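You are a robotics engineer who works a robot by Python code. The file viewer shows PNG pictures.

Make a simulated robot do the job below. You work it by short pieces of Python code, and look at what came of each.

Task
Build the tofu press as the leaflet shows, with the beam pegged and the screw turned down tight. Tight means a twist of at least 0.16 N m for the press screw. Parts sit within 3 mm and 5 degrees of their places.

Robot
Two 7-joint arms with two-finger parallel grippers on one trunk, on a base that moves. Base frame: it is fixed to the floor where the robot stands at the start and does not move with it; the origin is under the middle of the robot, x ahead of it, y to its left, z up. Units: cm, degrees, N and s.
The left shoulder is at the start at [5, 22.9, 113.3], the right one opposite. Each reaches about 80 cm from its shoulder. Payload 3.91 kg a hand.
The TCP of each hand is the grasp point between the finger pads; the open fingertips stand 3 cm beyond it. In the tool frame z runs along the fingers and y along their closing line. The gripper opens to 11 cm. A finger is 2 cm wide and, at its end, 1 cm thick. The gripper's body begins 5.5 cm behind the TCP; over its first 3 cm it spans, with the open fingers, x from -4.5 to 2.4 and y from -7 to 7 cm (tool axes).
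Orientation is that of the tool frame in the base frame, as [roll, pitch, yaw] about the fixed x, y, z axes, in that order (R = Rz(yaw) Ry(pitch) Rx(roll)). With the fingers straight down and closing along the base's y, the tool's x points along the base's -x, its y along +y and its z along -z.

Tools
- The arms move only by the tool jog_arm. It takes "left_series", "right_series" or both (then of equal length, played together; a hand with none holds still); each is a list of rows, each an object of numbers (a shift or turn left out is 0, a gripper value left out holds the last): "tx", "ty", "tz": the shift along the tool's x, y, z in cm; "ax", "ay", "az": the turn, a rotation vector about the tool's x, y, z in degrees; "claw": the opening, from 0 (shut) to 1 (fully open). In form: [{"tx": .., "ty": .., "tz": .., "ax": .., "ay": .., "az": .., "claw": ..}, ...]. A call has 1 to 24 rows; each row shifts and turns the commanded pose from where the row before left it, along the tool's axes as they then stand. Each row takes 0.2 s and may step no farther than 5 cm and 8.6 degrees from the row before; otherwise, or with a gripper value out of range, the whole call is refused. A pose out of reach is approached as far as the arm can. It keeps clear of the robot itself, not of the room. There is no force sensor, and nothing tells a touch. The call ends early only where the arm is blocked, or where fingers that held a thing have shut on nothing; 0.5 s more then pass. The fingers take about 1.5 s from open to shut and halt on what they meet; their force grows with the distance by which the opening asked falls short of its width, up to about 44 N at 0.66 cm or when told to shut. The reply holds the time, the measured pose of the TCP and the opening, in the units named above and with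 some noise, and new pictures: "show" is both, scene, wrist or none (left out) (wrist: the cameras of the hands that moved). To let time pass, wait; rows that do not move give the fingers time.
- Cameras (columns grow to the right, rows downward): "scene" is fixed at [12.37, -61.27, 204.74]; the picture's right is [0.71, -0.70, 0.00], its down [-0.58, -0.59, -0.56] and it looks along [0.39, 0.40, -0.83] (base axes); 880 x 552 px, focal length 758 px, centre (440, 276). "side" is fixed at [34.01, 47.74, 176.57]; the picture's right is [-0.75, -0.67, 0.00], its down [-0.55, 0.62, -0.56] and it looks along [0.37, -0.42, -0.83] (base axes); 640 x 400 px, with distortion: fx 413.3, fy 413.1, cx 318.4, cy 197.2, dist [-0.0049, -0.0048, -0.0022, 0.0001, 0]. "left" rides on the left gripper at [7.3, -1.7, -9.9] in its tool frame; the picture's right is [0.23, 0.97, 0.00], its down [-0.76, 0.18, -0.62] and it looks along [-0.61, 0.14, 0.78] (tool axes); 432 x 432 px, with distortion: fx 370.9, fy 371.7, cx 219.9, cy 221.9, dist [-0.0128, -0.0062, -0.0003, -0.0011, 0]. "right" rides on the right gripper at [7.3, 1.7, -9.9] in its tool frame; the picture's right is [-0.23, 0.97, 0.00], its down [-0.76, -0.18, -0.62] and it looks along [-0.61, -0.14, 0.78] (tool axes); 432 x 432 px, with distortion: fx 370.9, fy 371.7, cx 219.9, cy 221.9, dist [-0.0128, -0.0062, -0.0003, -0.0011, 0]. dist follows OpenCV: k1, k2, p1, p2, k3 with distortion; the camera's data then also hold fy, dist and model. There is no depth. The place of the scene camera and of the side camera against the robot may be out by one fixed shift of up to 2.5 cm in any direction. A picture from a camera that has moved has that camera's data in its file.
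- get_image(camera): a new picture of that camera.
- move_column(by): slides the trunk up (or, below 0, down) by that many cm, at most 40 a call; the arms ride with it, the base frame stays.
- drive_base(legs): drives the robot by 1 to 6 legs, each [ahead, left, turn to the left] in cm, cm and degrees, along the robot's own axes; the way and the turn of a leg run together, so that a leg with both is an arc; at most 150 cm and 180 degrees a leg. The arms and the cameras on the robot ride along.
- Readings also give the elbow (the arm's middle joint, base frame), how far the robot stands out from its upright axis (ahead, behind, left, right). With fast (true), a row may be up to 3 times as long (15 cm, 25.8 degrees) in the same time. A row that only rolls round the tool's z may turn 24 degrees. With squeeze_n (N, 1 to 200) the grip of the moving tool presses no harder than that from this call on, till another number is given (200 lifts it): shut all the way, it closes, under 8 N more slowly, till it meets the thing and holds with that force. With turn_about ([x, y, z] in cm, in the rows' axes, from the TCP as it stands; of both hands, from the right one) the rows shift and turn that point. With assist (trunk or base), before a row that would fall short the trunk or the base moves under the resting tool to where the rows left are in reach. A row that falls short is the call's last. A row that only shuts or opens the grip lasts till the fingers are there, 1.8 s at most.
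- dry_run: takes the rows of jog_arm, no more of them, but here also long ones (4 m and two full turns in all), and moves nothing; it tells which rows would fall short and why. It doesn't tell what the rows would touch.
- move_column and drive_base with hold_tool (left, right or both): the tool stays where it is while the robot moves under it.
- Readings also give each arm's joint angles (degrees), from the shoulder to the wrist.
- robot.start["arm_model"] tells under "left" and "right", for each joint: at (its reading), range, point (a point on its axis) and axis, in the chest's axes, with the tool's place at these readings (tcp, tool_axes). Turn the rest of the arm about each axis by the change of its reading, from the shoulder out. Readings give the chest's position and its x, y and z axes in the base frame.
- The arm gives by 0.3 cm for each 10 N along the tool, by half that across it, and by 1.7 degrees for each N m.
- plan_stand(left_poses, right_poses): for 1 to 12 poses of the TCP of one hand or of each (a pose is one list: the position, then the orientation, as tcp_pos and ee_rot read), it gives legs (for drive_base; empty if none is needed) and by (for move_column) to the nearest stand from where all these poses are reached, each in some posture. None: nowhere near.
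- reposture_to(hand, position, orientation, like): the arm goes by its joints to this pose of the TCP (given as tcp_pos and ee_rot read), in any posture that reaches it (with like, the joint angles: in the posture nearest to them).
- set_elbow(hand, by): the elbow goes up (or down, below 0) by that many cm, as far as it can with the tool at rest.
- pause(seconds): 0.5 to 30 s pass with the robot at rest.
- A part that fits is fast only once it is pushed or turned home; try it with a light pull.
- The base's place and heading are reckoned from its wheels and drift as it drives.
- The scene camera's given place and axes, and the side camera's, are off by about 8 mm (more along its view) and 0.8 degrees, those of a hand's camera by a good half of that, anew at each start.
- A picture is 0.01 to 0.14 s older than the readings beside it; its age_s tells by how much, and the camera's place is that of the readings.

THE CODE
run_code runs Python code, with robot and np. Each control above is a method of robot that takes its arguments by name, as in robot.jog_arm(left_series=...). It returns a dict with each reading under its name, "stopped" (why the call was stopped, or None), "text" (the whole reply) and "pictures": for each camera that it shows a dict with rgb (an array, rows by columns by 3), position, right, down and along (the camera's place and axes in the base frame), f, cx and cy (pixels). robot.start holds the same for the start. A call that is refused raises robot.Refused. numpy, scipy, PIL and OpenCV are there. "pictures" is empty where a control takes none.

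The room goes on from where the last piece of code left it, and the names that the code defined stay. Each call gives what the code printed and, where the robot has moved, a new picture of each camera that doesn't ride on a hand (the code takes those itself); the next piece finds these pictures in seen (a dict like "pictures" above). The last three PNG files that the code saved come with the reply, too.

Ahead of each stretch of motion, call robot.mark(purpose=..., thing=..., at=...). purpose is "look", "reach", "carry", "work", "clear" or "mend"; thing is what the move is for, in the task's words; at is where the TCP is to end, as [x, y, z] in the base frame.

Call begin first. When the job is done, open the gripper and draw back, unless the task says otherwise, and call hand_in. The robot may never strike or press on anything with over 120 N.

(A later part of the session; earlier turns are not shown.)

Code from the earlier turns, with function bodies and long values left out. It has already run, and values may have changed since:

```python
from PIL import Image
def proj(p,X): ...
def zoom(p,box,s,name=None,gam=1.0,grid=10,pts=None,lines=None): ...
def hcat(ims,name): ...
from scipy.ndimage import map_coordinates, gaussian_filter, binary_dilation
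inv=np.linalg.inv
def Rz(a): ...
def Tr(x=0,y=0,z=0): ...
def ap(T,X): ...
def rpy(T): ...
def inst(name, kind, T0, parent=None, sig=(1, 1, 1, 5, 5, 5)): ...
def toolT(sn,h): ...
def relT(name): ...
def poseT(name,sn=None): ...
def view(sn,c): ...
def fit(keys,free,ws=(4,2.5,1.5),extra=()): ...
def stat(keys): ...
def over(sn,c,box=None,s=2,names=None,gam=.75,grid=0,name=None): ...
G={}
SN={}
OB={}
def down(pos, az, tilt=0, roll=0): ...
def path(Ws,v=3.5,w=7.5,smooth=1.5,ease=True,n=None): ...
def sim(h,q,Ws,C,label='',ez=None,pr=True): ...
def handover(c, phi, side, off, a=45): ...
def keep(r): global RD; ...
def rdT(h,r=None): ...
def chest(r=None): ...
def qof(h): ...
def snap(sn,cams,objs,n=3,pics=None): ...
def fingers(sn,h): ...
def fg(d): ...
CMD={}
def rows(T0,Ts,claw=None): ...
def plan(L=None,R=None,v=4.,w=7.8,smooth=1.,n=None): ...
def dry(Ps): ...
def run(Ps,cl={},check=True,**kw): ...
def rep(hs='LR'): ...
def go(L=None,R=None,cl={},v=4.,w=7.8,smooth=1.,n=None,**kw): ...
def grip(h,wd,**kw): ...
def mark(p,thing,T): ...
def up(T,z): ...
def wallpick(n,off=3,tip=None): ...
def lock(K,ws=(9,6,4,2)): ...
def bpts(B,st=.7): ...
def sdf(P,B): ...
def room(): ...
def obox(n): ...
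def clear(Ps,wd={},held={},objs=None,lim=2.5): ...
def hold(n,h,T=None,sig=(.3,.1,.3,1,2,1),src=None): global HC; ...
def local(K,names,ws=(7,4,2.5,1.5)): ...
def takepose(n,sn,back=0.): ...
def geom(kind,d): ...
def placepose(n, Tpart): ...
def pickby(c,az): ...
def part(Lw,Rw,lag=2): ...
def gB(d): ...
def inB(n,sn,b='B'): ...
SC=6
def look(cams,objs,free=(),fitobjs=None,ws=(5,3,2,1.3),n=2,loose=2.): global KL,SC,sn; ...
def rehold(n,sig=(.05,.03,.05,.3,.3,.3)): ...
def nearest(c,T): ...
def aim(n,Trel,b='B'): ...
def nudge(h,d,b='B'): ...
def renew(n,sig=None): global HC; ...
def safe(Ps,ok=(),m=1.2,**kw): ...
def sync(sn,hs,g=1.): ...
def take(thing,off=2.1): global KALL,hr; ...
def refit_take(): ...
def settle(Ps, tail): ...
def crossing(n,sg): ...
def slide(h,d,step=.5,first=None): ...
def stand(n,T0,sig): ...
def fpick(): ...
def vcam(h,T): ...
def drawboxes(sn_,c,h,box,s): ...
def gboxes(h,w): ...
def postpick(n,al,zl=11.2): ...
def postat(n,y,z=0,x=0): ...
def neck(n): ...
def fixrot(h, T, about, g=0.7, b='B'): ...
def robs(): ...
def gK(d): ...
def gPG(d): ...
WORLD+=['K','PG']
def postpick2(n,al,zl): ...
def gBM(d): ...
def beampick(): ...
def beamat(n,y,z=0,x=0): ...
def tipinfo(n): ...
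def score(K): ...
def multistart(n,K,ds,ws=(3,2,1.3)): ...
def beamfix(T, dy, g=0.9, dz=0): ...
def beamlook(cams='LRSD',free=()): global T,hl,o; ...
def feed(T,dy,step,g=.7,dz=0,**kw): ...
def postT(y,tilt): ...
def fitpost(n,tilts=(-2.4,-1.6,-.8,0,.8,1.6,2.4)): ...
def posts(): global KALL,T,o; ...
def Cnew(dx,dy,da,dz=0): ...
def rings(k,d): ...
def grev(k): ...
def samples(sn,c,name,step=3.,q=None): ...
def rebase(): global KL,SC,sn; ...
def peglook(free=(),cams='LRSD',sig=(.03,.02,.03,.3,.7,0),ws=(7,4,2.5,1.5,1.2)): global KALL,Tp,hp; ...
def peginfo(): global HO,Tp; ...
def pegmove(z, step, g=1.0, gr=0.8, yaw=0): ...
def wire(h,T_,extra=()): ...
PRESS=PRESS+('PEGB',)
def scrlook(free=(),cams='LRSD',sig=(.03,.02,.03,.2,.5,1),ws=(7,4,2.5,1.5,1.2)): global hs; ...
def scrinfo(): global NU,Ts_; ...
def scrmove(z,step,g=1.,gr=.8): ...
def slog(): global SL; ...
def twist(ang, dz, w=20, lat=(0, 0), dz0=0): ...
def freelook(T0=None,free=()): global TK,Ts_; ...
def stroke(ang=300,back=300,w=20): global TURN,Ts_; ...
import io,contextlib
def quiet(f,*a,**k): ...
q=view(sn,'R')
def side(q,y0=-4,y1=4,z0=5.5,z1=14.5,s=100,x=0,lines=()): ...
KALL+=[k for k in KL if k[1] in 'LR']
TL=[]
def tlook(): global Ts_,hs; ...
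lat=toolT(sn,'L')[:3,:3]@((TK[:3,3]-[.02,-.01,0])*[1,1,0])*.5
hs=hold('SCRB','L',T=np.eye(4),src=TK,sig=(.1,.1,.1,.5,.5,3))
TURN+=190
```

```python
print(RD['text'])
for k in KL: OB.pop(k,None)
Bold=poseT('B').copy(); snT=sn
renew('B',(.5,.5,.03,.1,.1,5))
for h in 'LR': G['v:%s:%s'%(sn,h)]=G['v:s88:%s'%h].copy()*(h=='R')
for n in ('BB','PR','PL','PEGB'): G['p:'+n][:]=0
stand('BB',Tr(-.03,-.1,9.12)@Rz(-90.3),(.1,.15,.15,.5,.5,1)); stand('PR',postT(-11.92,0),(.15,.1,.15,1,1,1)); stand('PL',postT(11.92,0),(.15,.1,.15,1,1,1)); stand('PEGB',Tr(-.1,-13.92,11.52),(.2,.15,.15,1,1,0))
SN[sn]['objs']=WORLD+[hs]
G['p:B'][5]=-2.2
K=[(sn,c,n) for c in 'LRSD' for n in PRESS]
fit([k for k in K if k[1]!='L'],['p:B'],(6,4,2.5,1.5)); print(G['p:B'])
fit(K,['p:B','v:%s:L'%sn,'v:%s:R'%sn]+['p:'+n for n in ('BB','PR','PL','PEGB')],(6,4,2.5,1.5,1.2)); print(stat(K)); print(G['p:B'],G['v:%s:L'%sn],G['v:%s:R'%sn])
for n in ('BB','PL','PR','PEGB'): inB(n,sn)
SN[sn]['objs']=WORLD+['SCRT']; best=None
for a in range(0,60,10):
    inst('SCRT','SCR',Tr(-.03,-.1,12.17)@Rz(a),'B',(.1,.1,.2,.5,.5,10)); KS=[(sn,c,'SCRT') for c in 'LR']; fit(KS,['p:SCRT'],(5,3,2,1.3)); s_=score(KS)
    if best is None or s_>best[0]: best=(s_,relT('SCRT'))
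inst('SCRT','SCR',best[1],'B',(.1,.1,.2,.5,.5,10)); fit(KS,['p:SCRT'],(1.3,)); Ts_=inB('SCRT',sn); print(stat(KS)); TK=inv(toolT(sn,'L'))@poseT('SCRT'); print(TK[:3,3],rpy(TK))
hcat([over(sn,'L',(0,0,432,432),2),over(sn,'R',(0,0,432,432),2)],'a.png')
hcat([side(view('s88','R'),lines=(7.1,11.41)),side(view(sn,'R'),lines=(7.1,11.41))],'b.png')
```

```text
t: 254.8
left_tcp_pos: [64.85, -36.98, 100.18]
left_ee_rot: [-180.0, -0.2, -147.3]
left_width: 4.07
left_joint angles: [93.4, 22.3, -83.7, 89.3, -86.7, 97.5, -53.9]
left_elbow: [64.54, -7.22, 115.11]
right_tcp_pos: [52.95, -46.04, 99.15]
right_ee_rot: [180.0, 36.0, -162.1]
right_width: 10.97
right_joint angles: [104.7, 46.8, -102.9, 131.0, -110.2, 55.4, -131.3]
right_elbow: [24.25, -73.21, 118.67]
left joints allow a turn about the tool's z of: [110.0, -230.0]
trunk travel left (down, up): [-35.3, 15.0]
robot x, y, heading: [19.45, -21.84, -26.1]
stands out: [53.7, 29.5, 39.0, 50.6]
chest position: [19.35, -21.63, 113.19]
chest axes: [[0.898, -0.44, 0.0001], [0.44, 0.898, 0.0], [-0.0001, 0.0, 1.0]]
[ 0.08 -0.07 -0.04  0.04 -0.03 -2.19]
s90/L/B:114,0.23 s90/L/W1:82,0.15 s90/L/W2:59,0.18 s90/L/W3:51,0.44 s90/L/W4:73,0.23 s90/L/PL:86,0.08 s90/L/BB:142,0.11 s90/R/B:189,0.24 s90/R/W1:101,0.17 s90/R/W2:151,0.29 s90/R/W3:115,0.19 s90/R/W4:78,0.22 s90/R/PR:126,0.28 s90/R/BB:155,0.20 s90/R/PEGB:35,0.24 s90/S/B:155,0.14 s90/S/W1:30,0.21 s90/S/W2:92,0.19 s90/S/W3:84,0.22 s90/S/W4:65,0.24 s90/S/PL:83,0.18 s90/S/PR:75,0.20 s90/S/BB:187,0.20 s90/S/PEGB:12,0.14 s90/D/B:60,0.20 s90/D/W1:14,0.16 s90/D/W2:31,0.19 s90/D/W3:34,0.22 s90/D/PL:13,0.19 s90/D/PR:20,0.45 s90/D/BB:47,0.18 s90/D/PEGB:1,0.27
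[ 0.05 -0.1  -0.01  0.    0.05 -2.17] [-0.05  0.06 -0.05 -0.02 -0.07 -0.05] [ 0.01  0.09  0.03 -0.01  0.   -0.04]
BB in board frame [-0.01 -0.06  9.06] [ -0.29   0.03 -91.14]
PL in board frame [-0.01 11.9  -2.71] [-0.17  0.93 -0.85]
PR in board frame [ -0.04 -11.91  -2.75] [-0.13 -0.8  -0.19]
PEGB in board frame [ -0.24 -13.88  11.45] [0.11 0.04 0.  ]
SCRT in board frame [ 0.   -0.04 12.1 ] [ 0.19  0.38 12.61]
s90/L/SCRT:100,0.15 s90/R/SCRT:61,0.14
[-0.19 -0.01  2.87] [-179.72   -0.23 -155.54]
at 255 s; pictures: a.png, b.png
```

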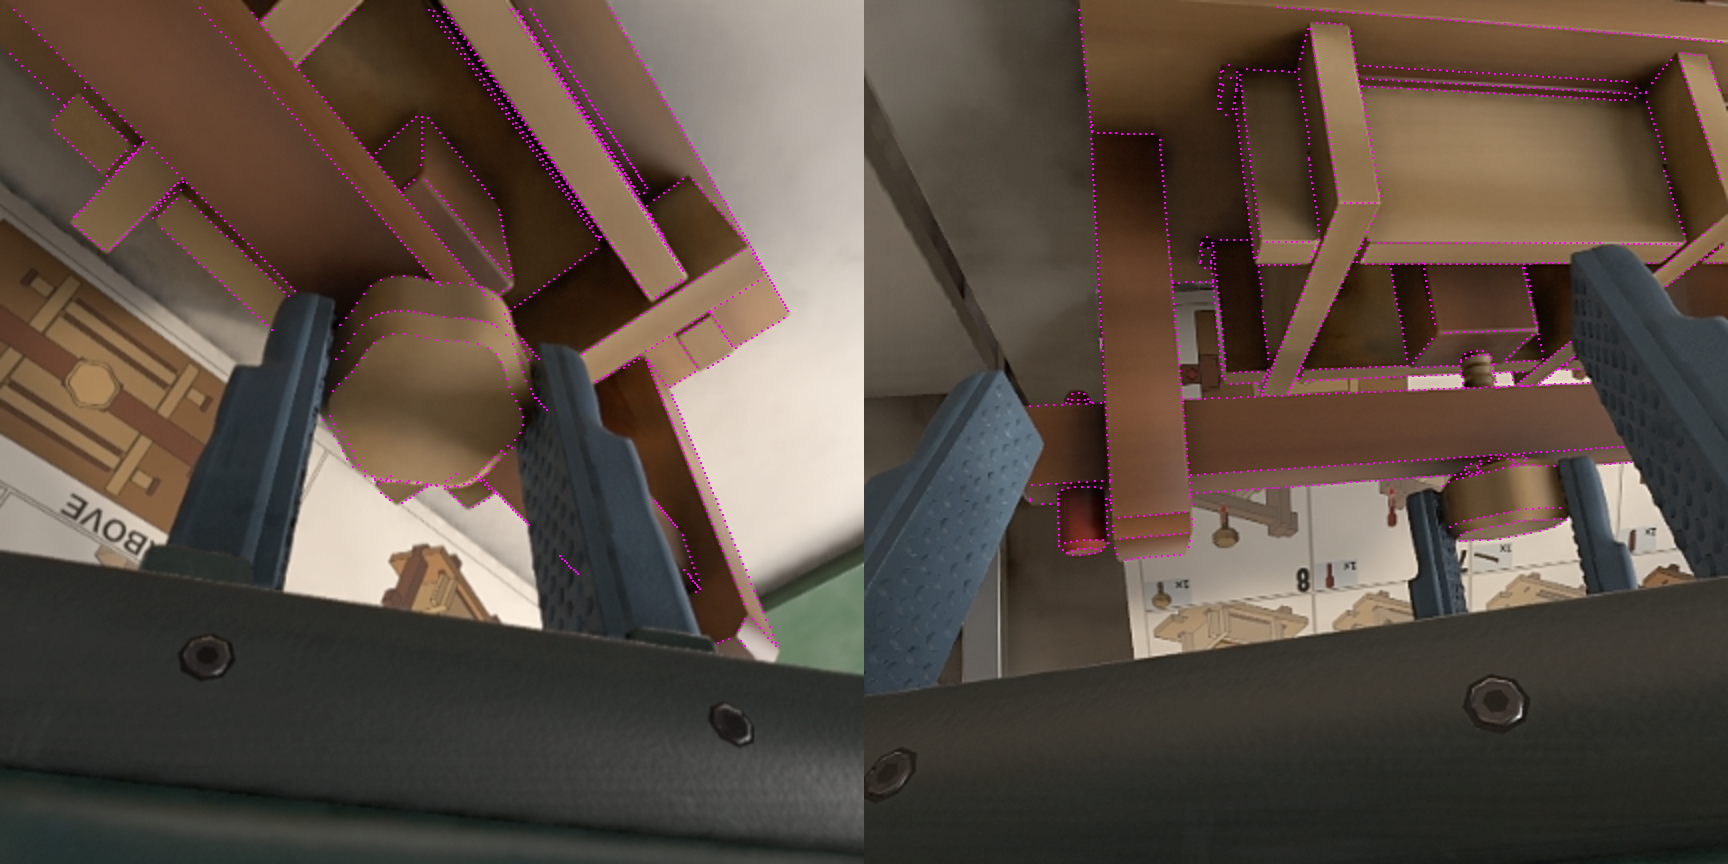

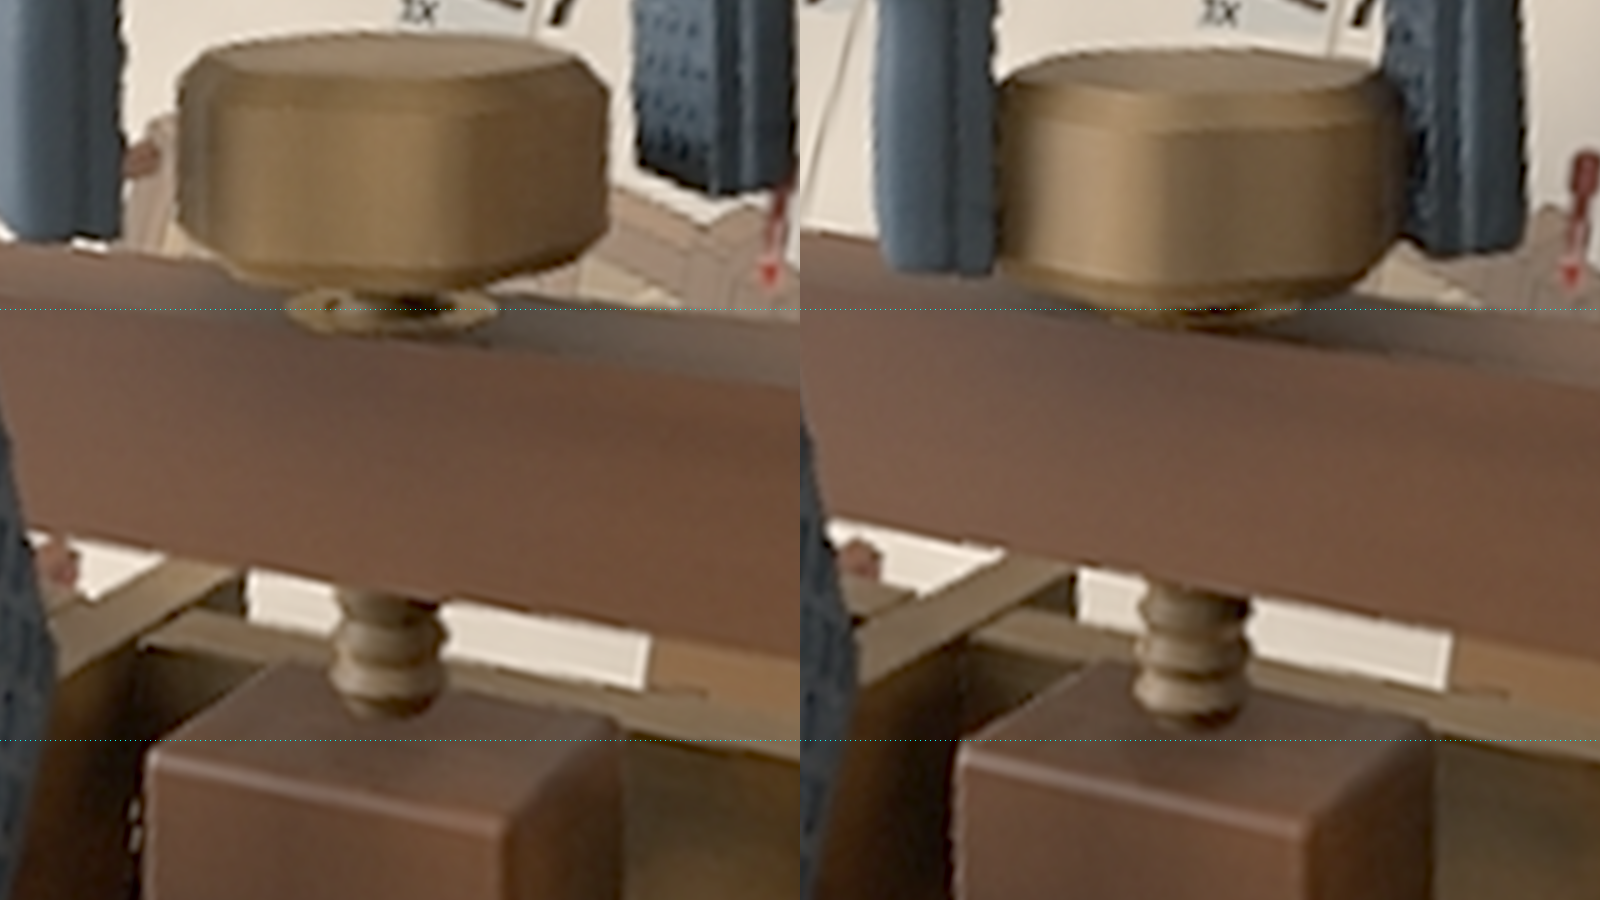

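```python
KALL+=[k for k in K+KS if k[1] in 'LR']
def tlook2():
    global Ts_,TK
    prev={h:G['v:%s:%s'%(sn,h)].copy() for h in 'LR'}
    renew('B',(.3,.3,.02,.05,.05,3))
    with contextlib.redirect_stdout(io.StringIO()):
        global SC,KL
        look('LRSD',WORLD,['B','SCRT','BB','PR','PL','PEGB'],PRESS+('SCRT',),ws=(7,5,3,2,1.5,1.2),n=4)
    Bi=inv(poseT('B')); Ts_=relT('SCRT'); Tb=relT('BB'); wr=lambda a:(a+180)%360-180; yc=rpy(CMD['L'])[2]; TK=inv(toolT(sn,'L'))@poseT('SCRT')
    r=dict(lag_rd=wr(rpy(rdT('L'))[2]-yc),lag_cam=wr(rpy(SN[sn]['camtool']['L'])[2]-yc),lag_vis=wr(rpy(toolT(sn,'L'))[2]-yc),inhand=rpy(TK)[2],inz=TK[2,3],w=RD['left_width'],knob=Ts_[2,3],knobyaw=rpy(Ts_)[2],beamz=Tb[2,3],beamyaw=rpy(Tb)[2]+90,board=rpy(poseT('B'))[2],dz=rdT('L')[2,3]-CMD['L'][2,3])
    TL.append(r); print(' '.join('%s %.2f'%kv for kv in r.items()))
WORLD.append('SCRT'); print('before: board',rpy(poseT('B'))[2],'lag_vis',rpy(toolT(sn,'L'))[2]-rpy(CMD['L'])[2])
C0=CMD['L'].copy()
run({'L':[C0,C0,up(C0,-.12),up(C0,-.25)@Rz(.3),up(C0,-.25)@Rz(.9),up(C0,-.25)@Rz(1.5),up(C0,-.25)@Rz(2.)]},cl={'L':0},squeeze_n=24)
tlook2()
hcat([over(sn,'L',(0,0,432,432),2),over(sn,'R',(0,0,432,432),2)],'a.png')
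```

```text
before: board -4.336614078344034 lag_vis 0.7363422388836227
L t=256.4 [ 64.83 -36.98 100.17] dev [ 0.24 -0.21  0.12] [-0.1   0.02  1.4 ] w 4.06 q [ 93  22 -84  89 -87  97 -55] elb [ 65  -7 115] cz 113.19
lag_rd 1.40 lag_cam 1.22 lag_vis 1.47 inhand -156.73 inz 2.86 w 4.06 knob 12.10 knobyaw 12.58 beamz 9.06 beamyaw -1.16 board -4.39 dz 0.12
at 256 s; pictures: scene, side, a.png
```

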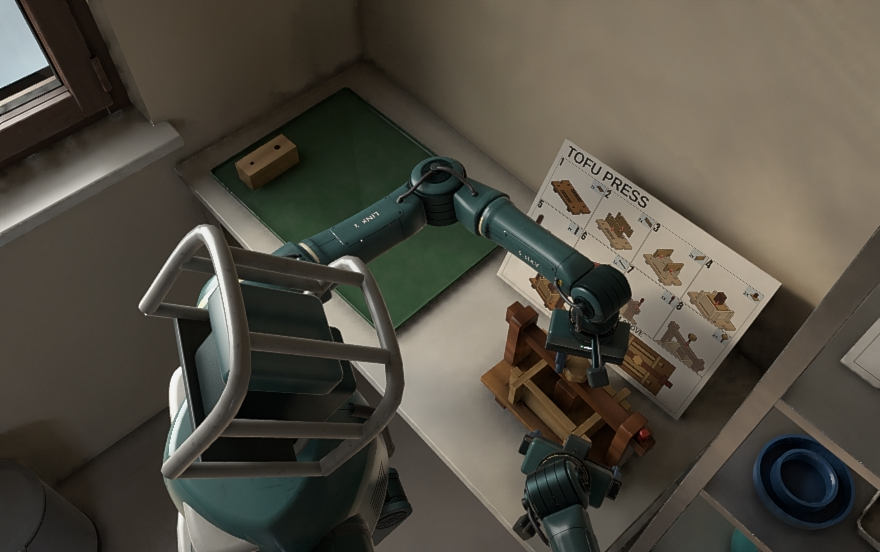

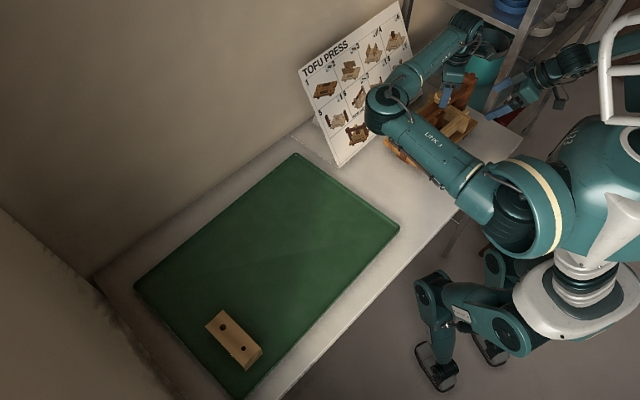

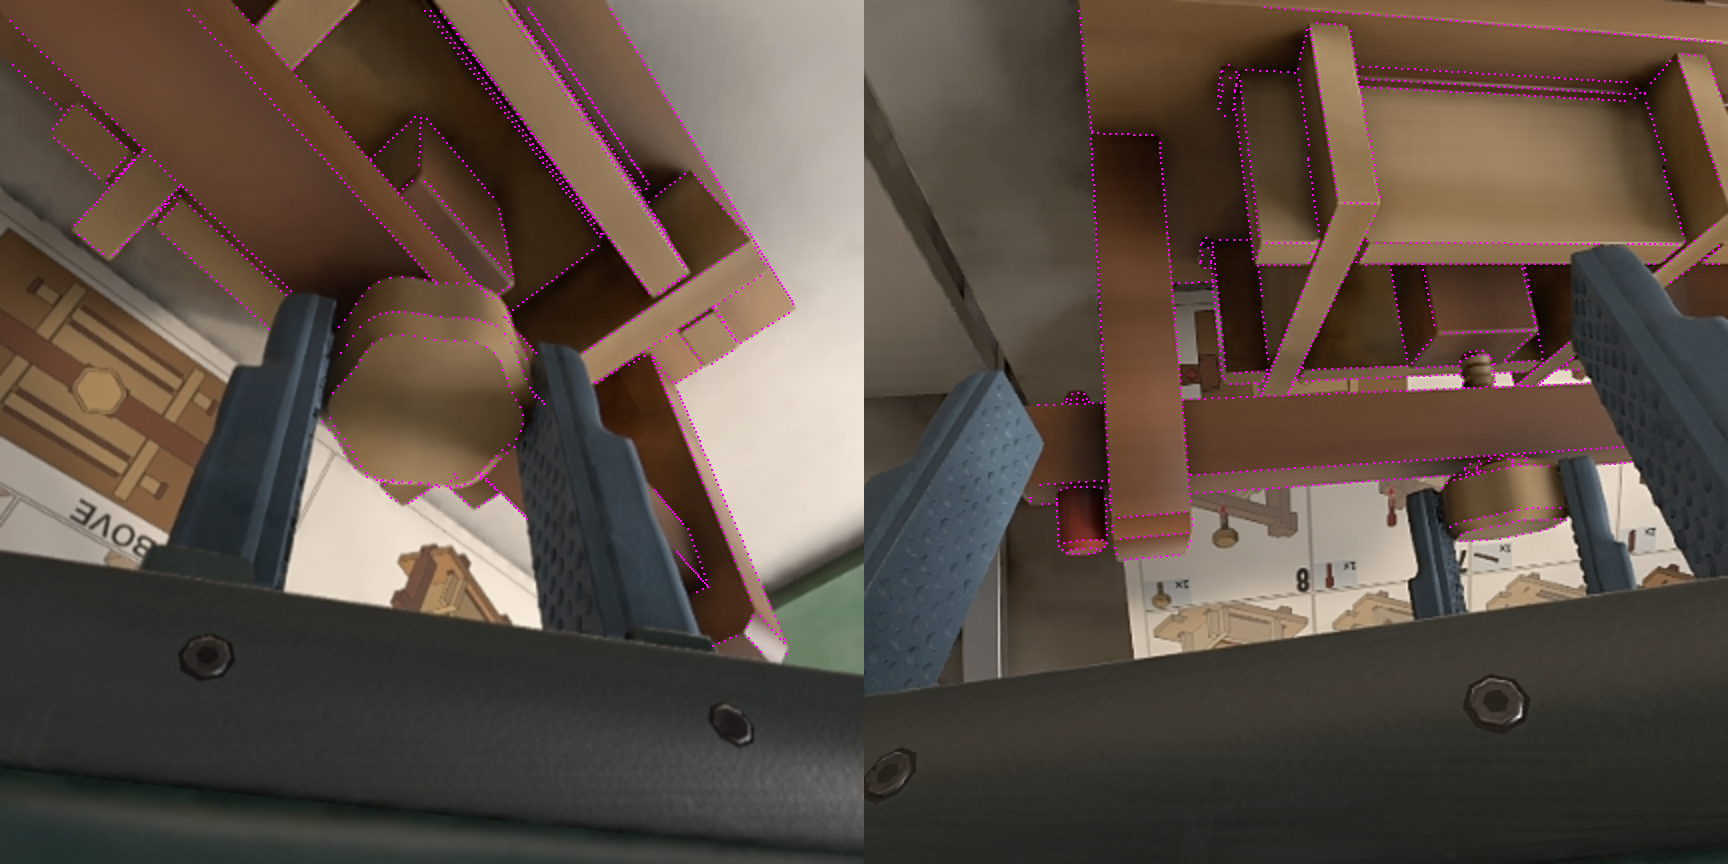

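```python
mark('clear','screw',up(CMD['L'],8))
grip('L',6.2,squeeze_n=200)
for n in ('BB','PR','PL','PEGB','SCRT'): renew(n,{'BB':(.1,.15,.15,.5,.5,2),'PEGB':(.3,.15,.15,1,1,0),'SCRT':(.1,.1,.2,.5,.5,10)}.get(n,(.15,.1,.15,1,1,1)))
tlook2()
for n in ('BB','PL','PR','PEGB','SCRT'): inB(n,sn)
print(stat(KL))
hcat([over(sn,'L',(0,0,432,432),2),over(sn,'R',(0,0,432,432),2)],'a.png')
```

```text
L t=257.2 [ 64.79 -37.09  99.87] dev [ 0.2  -0.32 -0.18] [ 0.04 -0.01  0.2 ] w 6.15 q [ 93  22 -84  90 -87  97 -56] elb [ 65  -7 115] cz 113.18
lag_rd 0.20 lag_cam 0.27 lag_vis 0.31 inhand -159.13 inz 2.60 w 6.15 knob 12.04 knobyaw 13.78 beamz 9.00 beamyaw -0.22 board -4.35 dz -0.18
BB in board frame [-0.01 -0.04  9.  ] [ -0.13   0.08 -90.22]
PL in board frame [ 0.02 11.87 -2.76] [-0.25 -0.06 -0.63]
PR in board frame [ -0.03 -11.91  -2.79] [-0.09  0.06 -0.26]
PEGB in board frame [ -0.46 -13.87  11.47] [ 0.05  0.29 -0.  ]
SCRT in board frame [-0.01 -0.02 12.04] [ 0.13  0.19 13.78]
s92/L/B:113,0.20 s92/L/W1:78,0.23 s92/L/W2:134,0.33 s92/L/W3:54,0.46 s92/L/W4:74,0.13 s92/L/PL:81,0.08 s92/L/BB:180,0.13 s92/L/SCRT:121,0.15 s92/R/B:186,0.23 s92/R/W1:102,0.19 s92/R/W2:154,0.32 s92/R/W3:116,0.20 s92/R/W4:74,0.24 s92/R/PR:127,0.27 s92/R/BB:152,0.21 s92/R/PEGB:37,0.24 s92/R/SCRT:75,0.14 s92/S/B:160,0.16 s92/S/W1:30,0.44 s92/S/W2:91,0.18 s92/S/W3:81,0.23 s92/S/W4:59,0.24 s92/S/PR:78,0.21 s92/S/PL:81,0.16 s92/S/BB:187,0.18 s92/S/PEGB:8,0.62 s92/S/SCRT:27,0.18 s92/D/B:60,0.23 s92/D/W1:21,0.11 s92/D/W2:30,0.27 s92/D/W3:33,0.29 s92/D/PR:19,0.31 s92/D/PL:13,0.31 s92/D/BB:41,0.14 s92/D/SCRT:5,0.11
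at 257 s; pictures: scene, side, a.png
```

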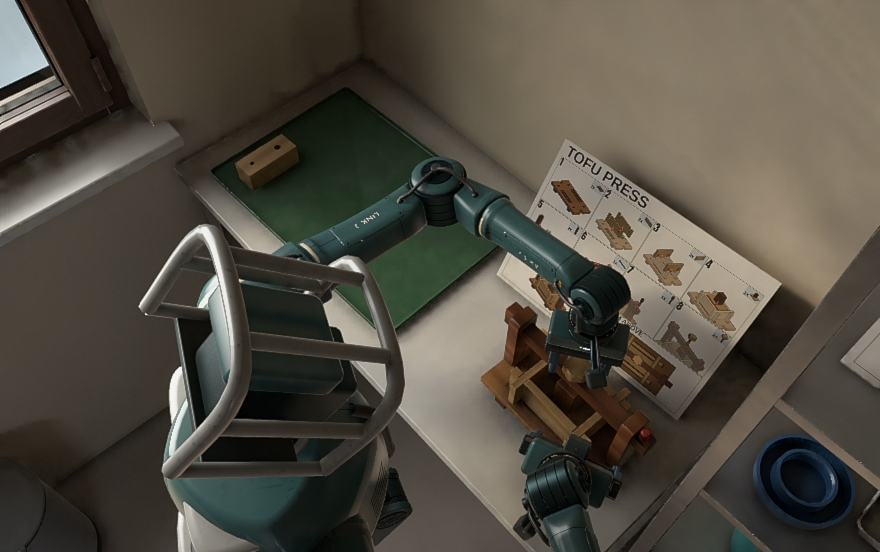

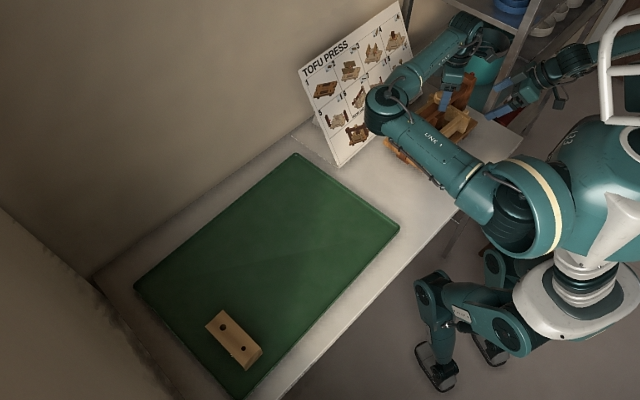

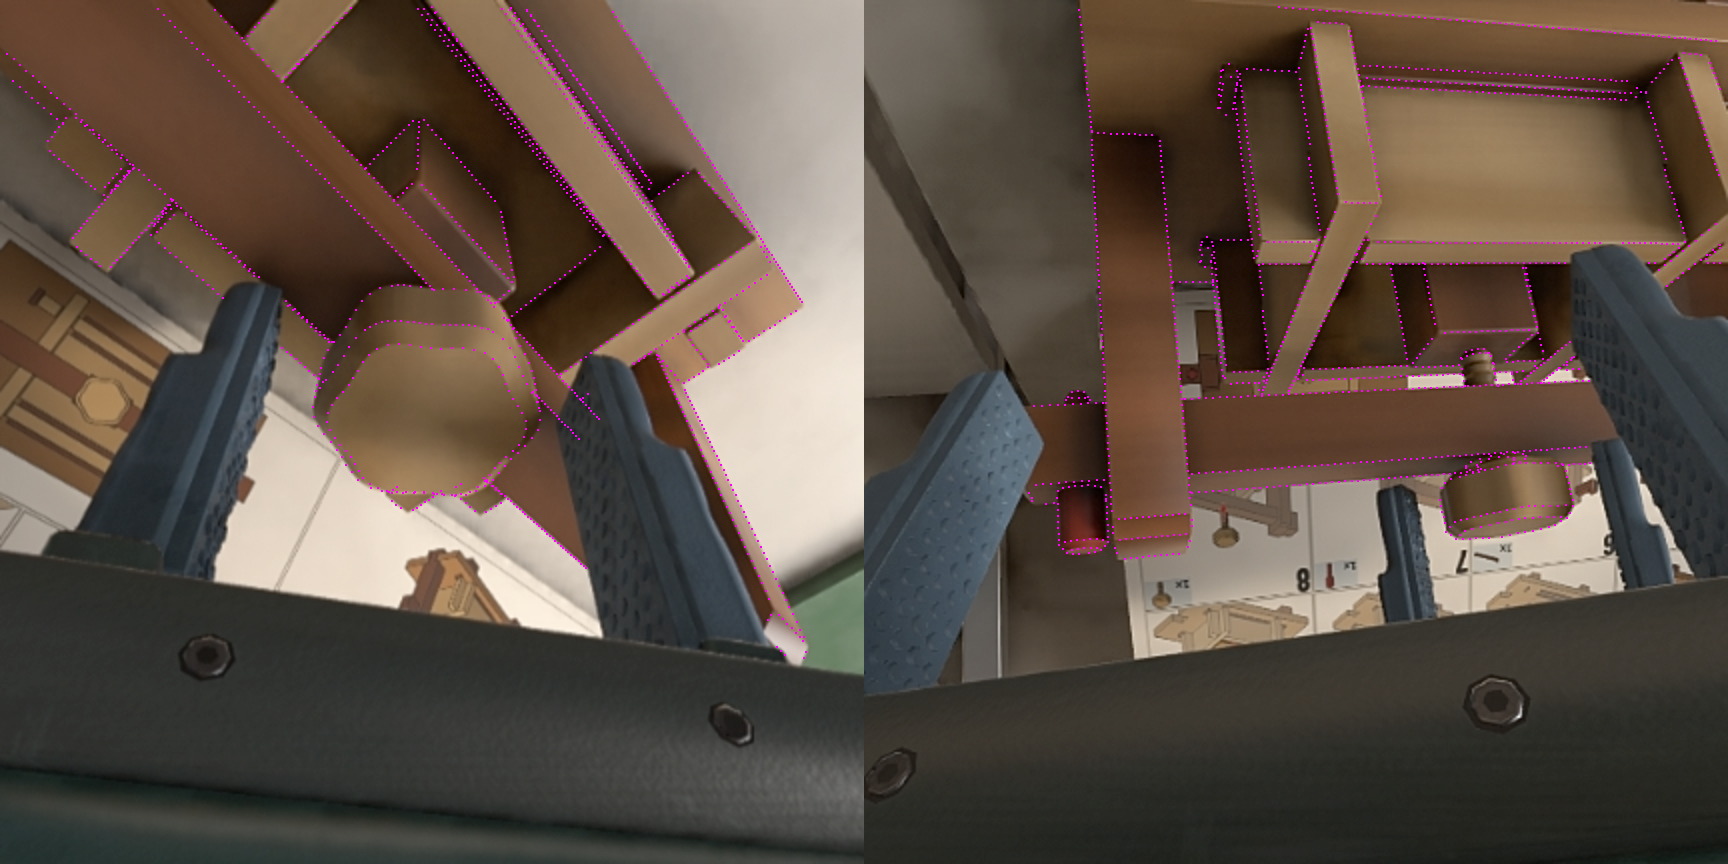

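```python
KALL+=[k for k in KL if k[1] in 'LR' and k[2]!='PEGB']; snL=sn; KLast=list(KL)
TL_=down((63,-10,108),-140); TR_=down((48.5,-47,104),198,30)
Ps=plan(L=[up(CMD['L'],3),up(CMD['L'],7),down((64.5,-30,108.5),-147),TL_],R=[TR_],v=3.,smooth=1.)
safe(Ps,('fing-BB','fing-SCRT'),m=2.); sim('R',qof('R'),[TR_],chest()); sim('L',qof('L'),[up(CMD['L'],7),TL_],chest())
N=len(Ps['L']); mark('clear','screw',TL_); run(Ps,cl={'L':[6.2]*3+[11]*(N-3)})
WORLD.remove('PEGB'); inst('PEGF','PEG',Tr(13.82,0,2.4),'BB',(.03,.03,.3,1,1,0)); WORLD.append('PEGF')
parts=['W1','W2','W3','W4','FB','PR','PL','BB','PEGF','SCRT']
with contextlib.redirect_stdout(io.StringIO()): look('LRSD',WORLD,[],None,ws=(7,5,3,2,1.5),n=6)
for n in parts:
    if n!='PEGF': stand(n,relT(n),(.2,.2,.15,1,1,1))
K=KL+[(snL,c,n) for c in 'LR' for n in parts+['B'] if n!='PEGF']
fit(K,['p:'+n for n in parts+['B','H']]+['v:%s:%s'%(s_,h) for s_ in (sn,snL) for h in 'LR'],(2.5,1.5,1.2))
for n in parts: inB(n,sn)
print('peg in beam',relT('PEGF')[:3,3],'board',poseT('B')[:3,3],rpy(poseT('B')),'holder',poseT('H')[:3,3],rpy(poseT('H')))
hcat([zoom(view(sn,'S'),(465,285,685,485),4,None,.65,0),zoom(view(sn,'R'),(0,0,432,400),2,None,.75,0).rotate(180)],'a.png')
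hcat([zoom(view(sn,'S'),(490,130,790,430),4,None,.75,0),zoom(view(sn,'D'),(370,55,500,185),6,None,.65,0)],'b.png')
```

```text
rows 14 close: {'Lfing-BB': (1.2, 0), 'Lfing-SCRT': (0.68, 0)}
R           err 0.0 marg   9 minj6  56 [ 114   52  -98  135  -92   64 -138] elb [ 21 -74 121] wr [ 39 -50 120]
L           err 0.0 marg   4 minj6  98 [100  71 -73 122 -72 111 -58] elb [ 57  17 116] wr [ 63 -10 127]
L t=260.5 [ 63.16 -10.34 107.84] dev [ 0.16 -0.34 -0.16] [-0.43 -0.1   0.2 ] w 10.96 q [106  71 -80 122 -72 108 -59] elb [ 57  17 117] cz 113.31
R t=260.5 [ 48.29 -47.05 104.07] dev [-0.21 -0.05  0.07] [ 0.11 -0.07 -0.05] w 10.97 q [ 113   52  -98  135  -92   64 -138] elb [ 21 -73 121] cz 113.31
W1 in board frame [ 4.59 -0.07  0.02] [  0.28  -0.03 -90.23]
W2 in board frame [-4.66 -0.    0.03] [ -0.15   0.05 -90.52]
W3 in board frame [-0.1  -6.17  6.01] [179.84  -0.    -0.42]
W4 in board frame [0.01 6.09 5.98] [179.9   -0.12  -0.6 ]
FB in board frame [-0.14 -0.08  0.06] [-0.07  0.93 -0.44]
PR in board frame [ -0.04 -11.91  -2.79] [-0.07  0.02 -0.29]
PL in board frame [ 0.02 11.85 -2.78] [-0.37 -0.11 -0.74]
BB in board frame [-0.03 -0.07  9.  ] [ -0.05  -0.02 -90.29]
PEGF in board frame [ -0.1  -13.89  11.4 ] [ -0.39  -0.01 -90.29]
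SCRT in board frame [-0.04 -0.02 12.04] [ 0.12  0.07 13.73]
peg in beam [13.82  0.    2.39] board [ 64.98 -36.88  85.28] [ 0.01  0.08 -4.31] holder [63.02 42.68 82.52] [ 0.   -0.04 -0.26]
at 260 s; pictures: scene, side, a.png, b.png
```

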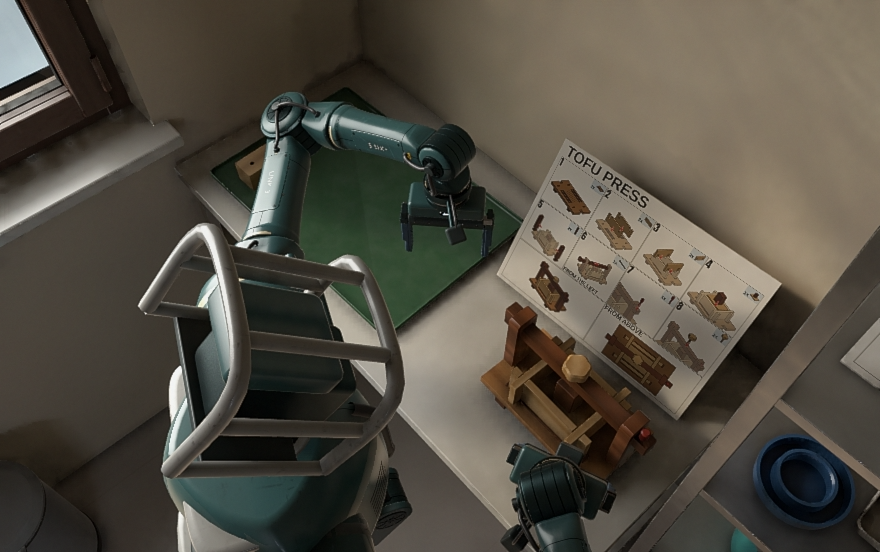

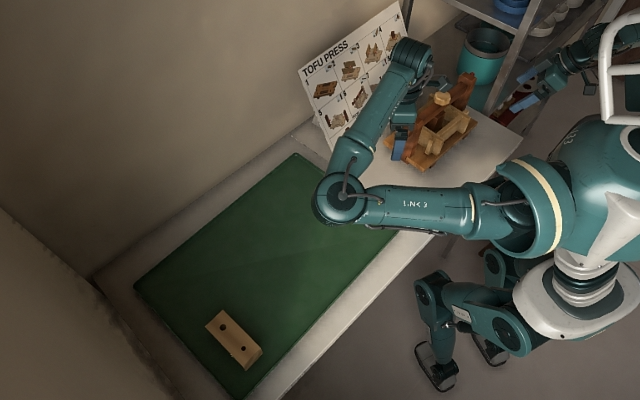

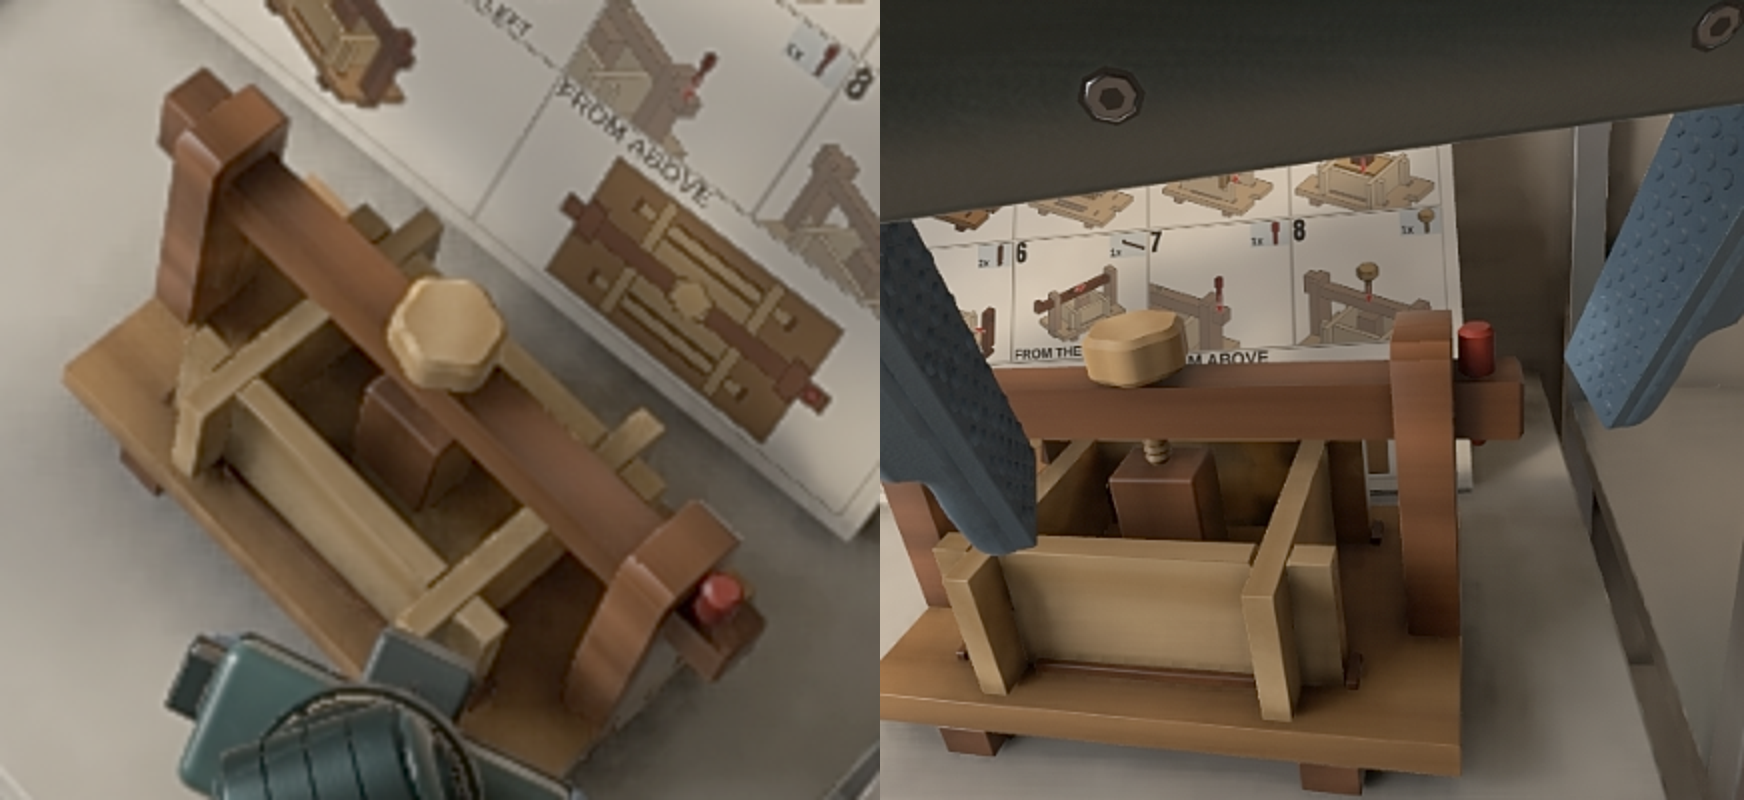

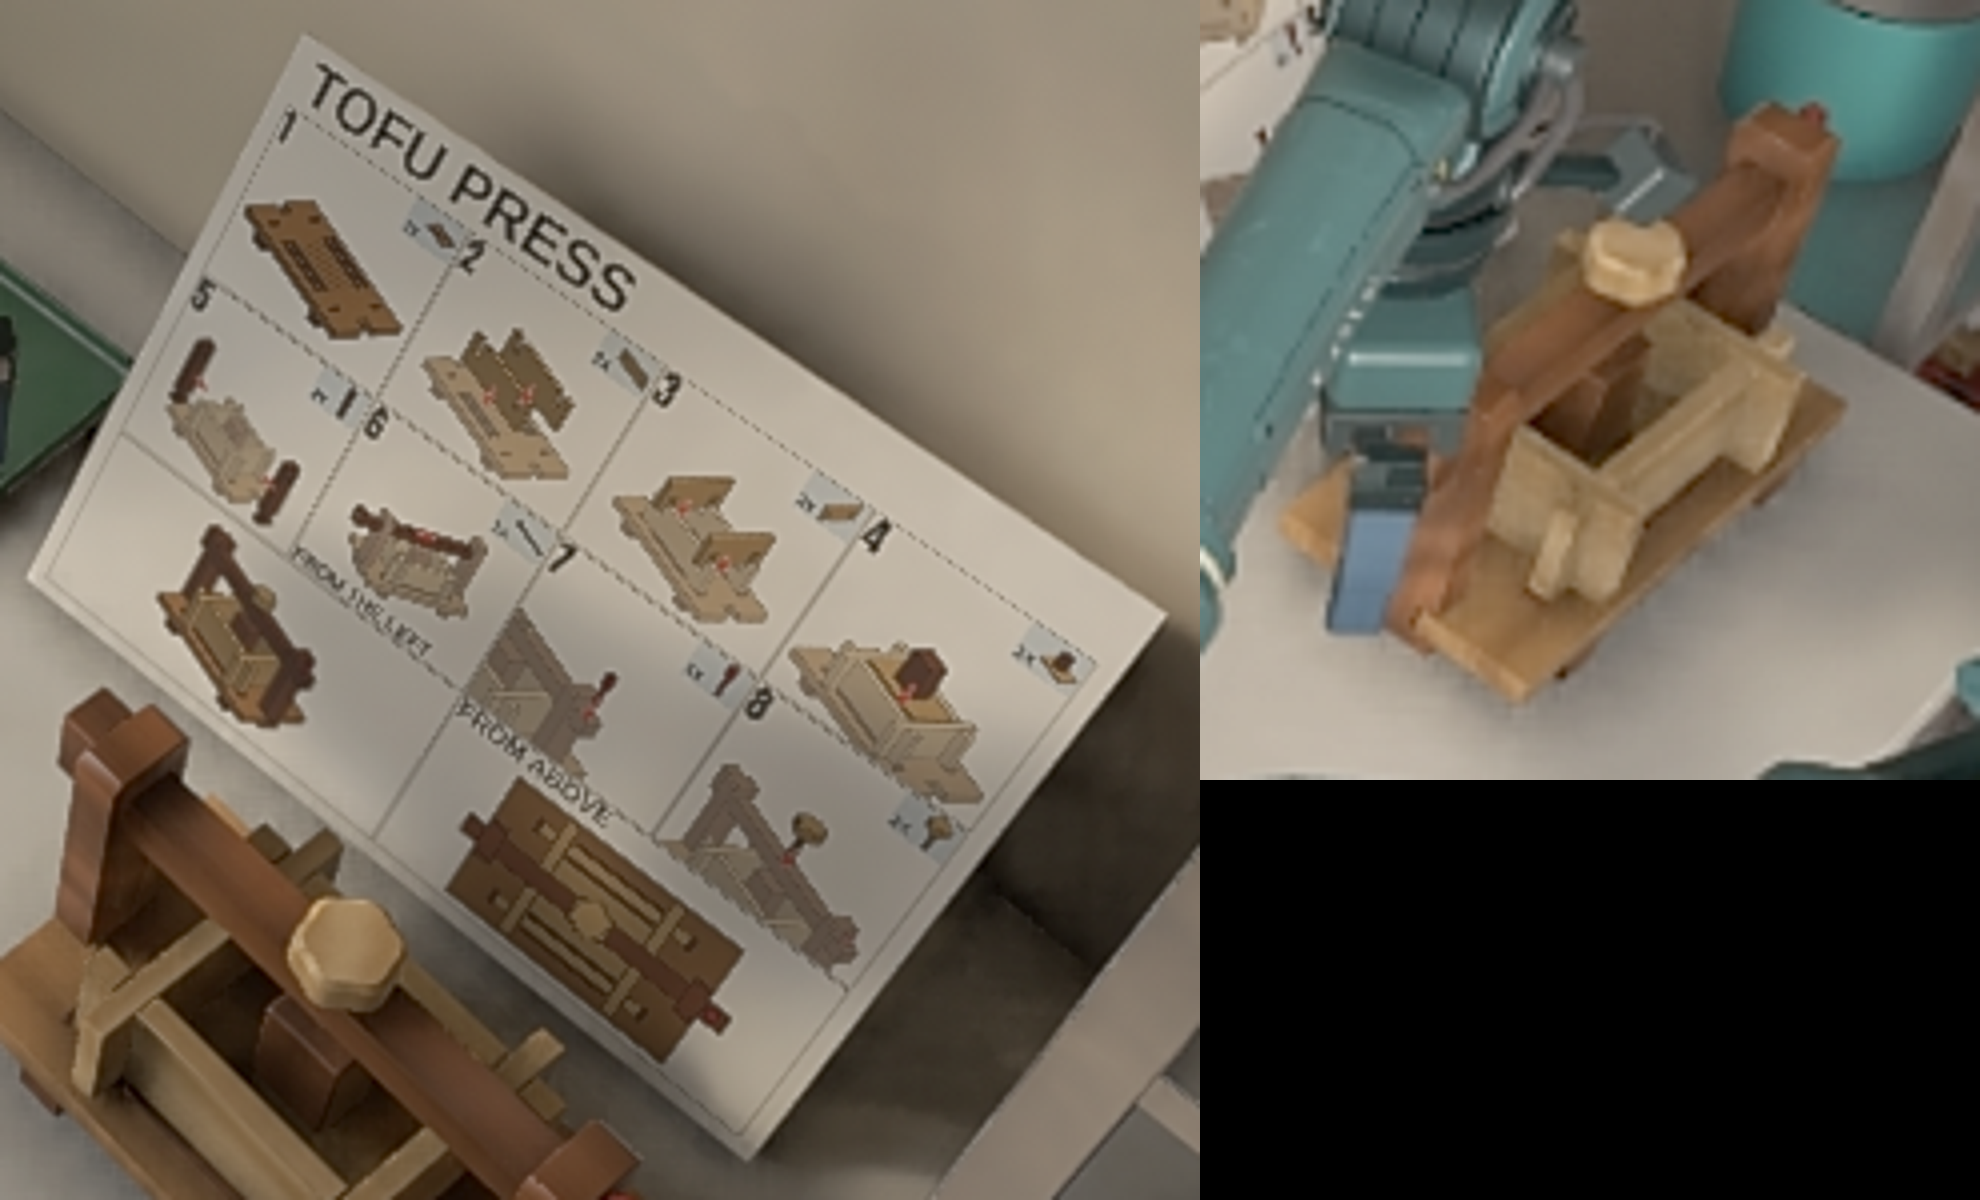

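Request:
hand_in()

```text
Handed in.
```

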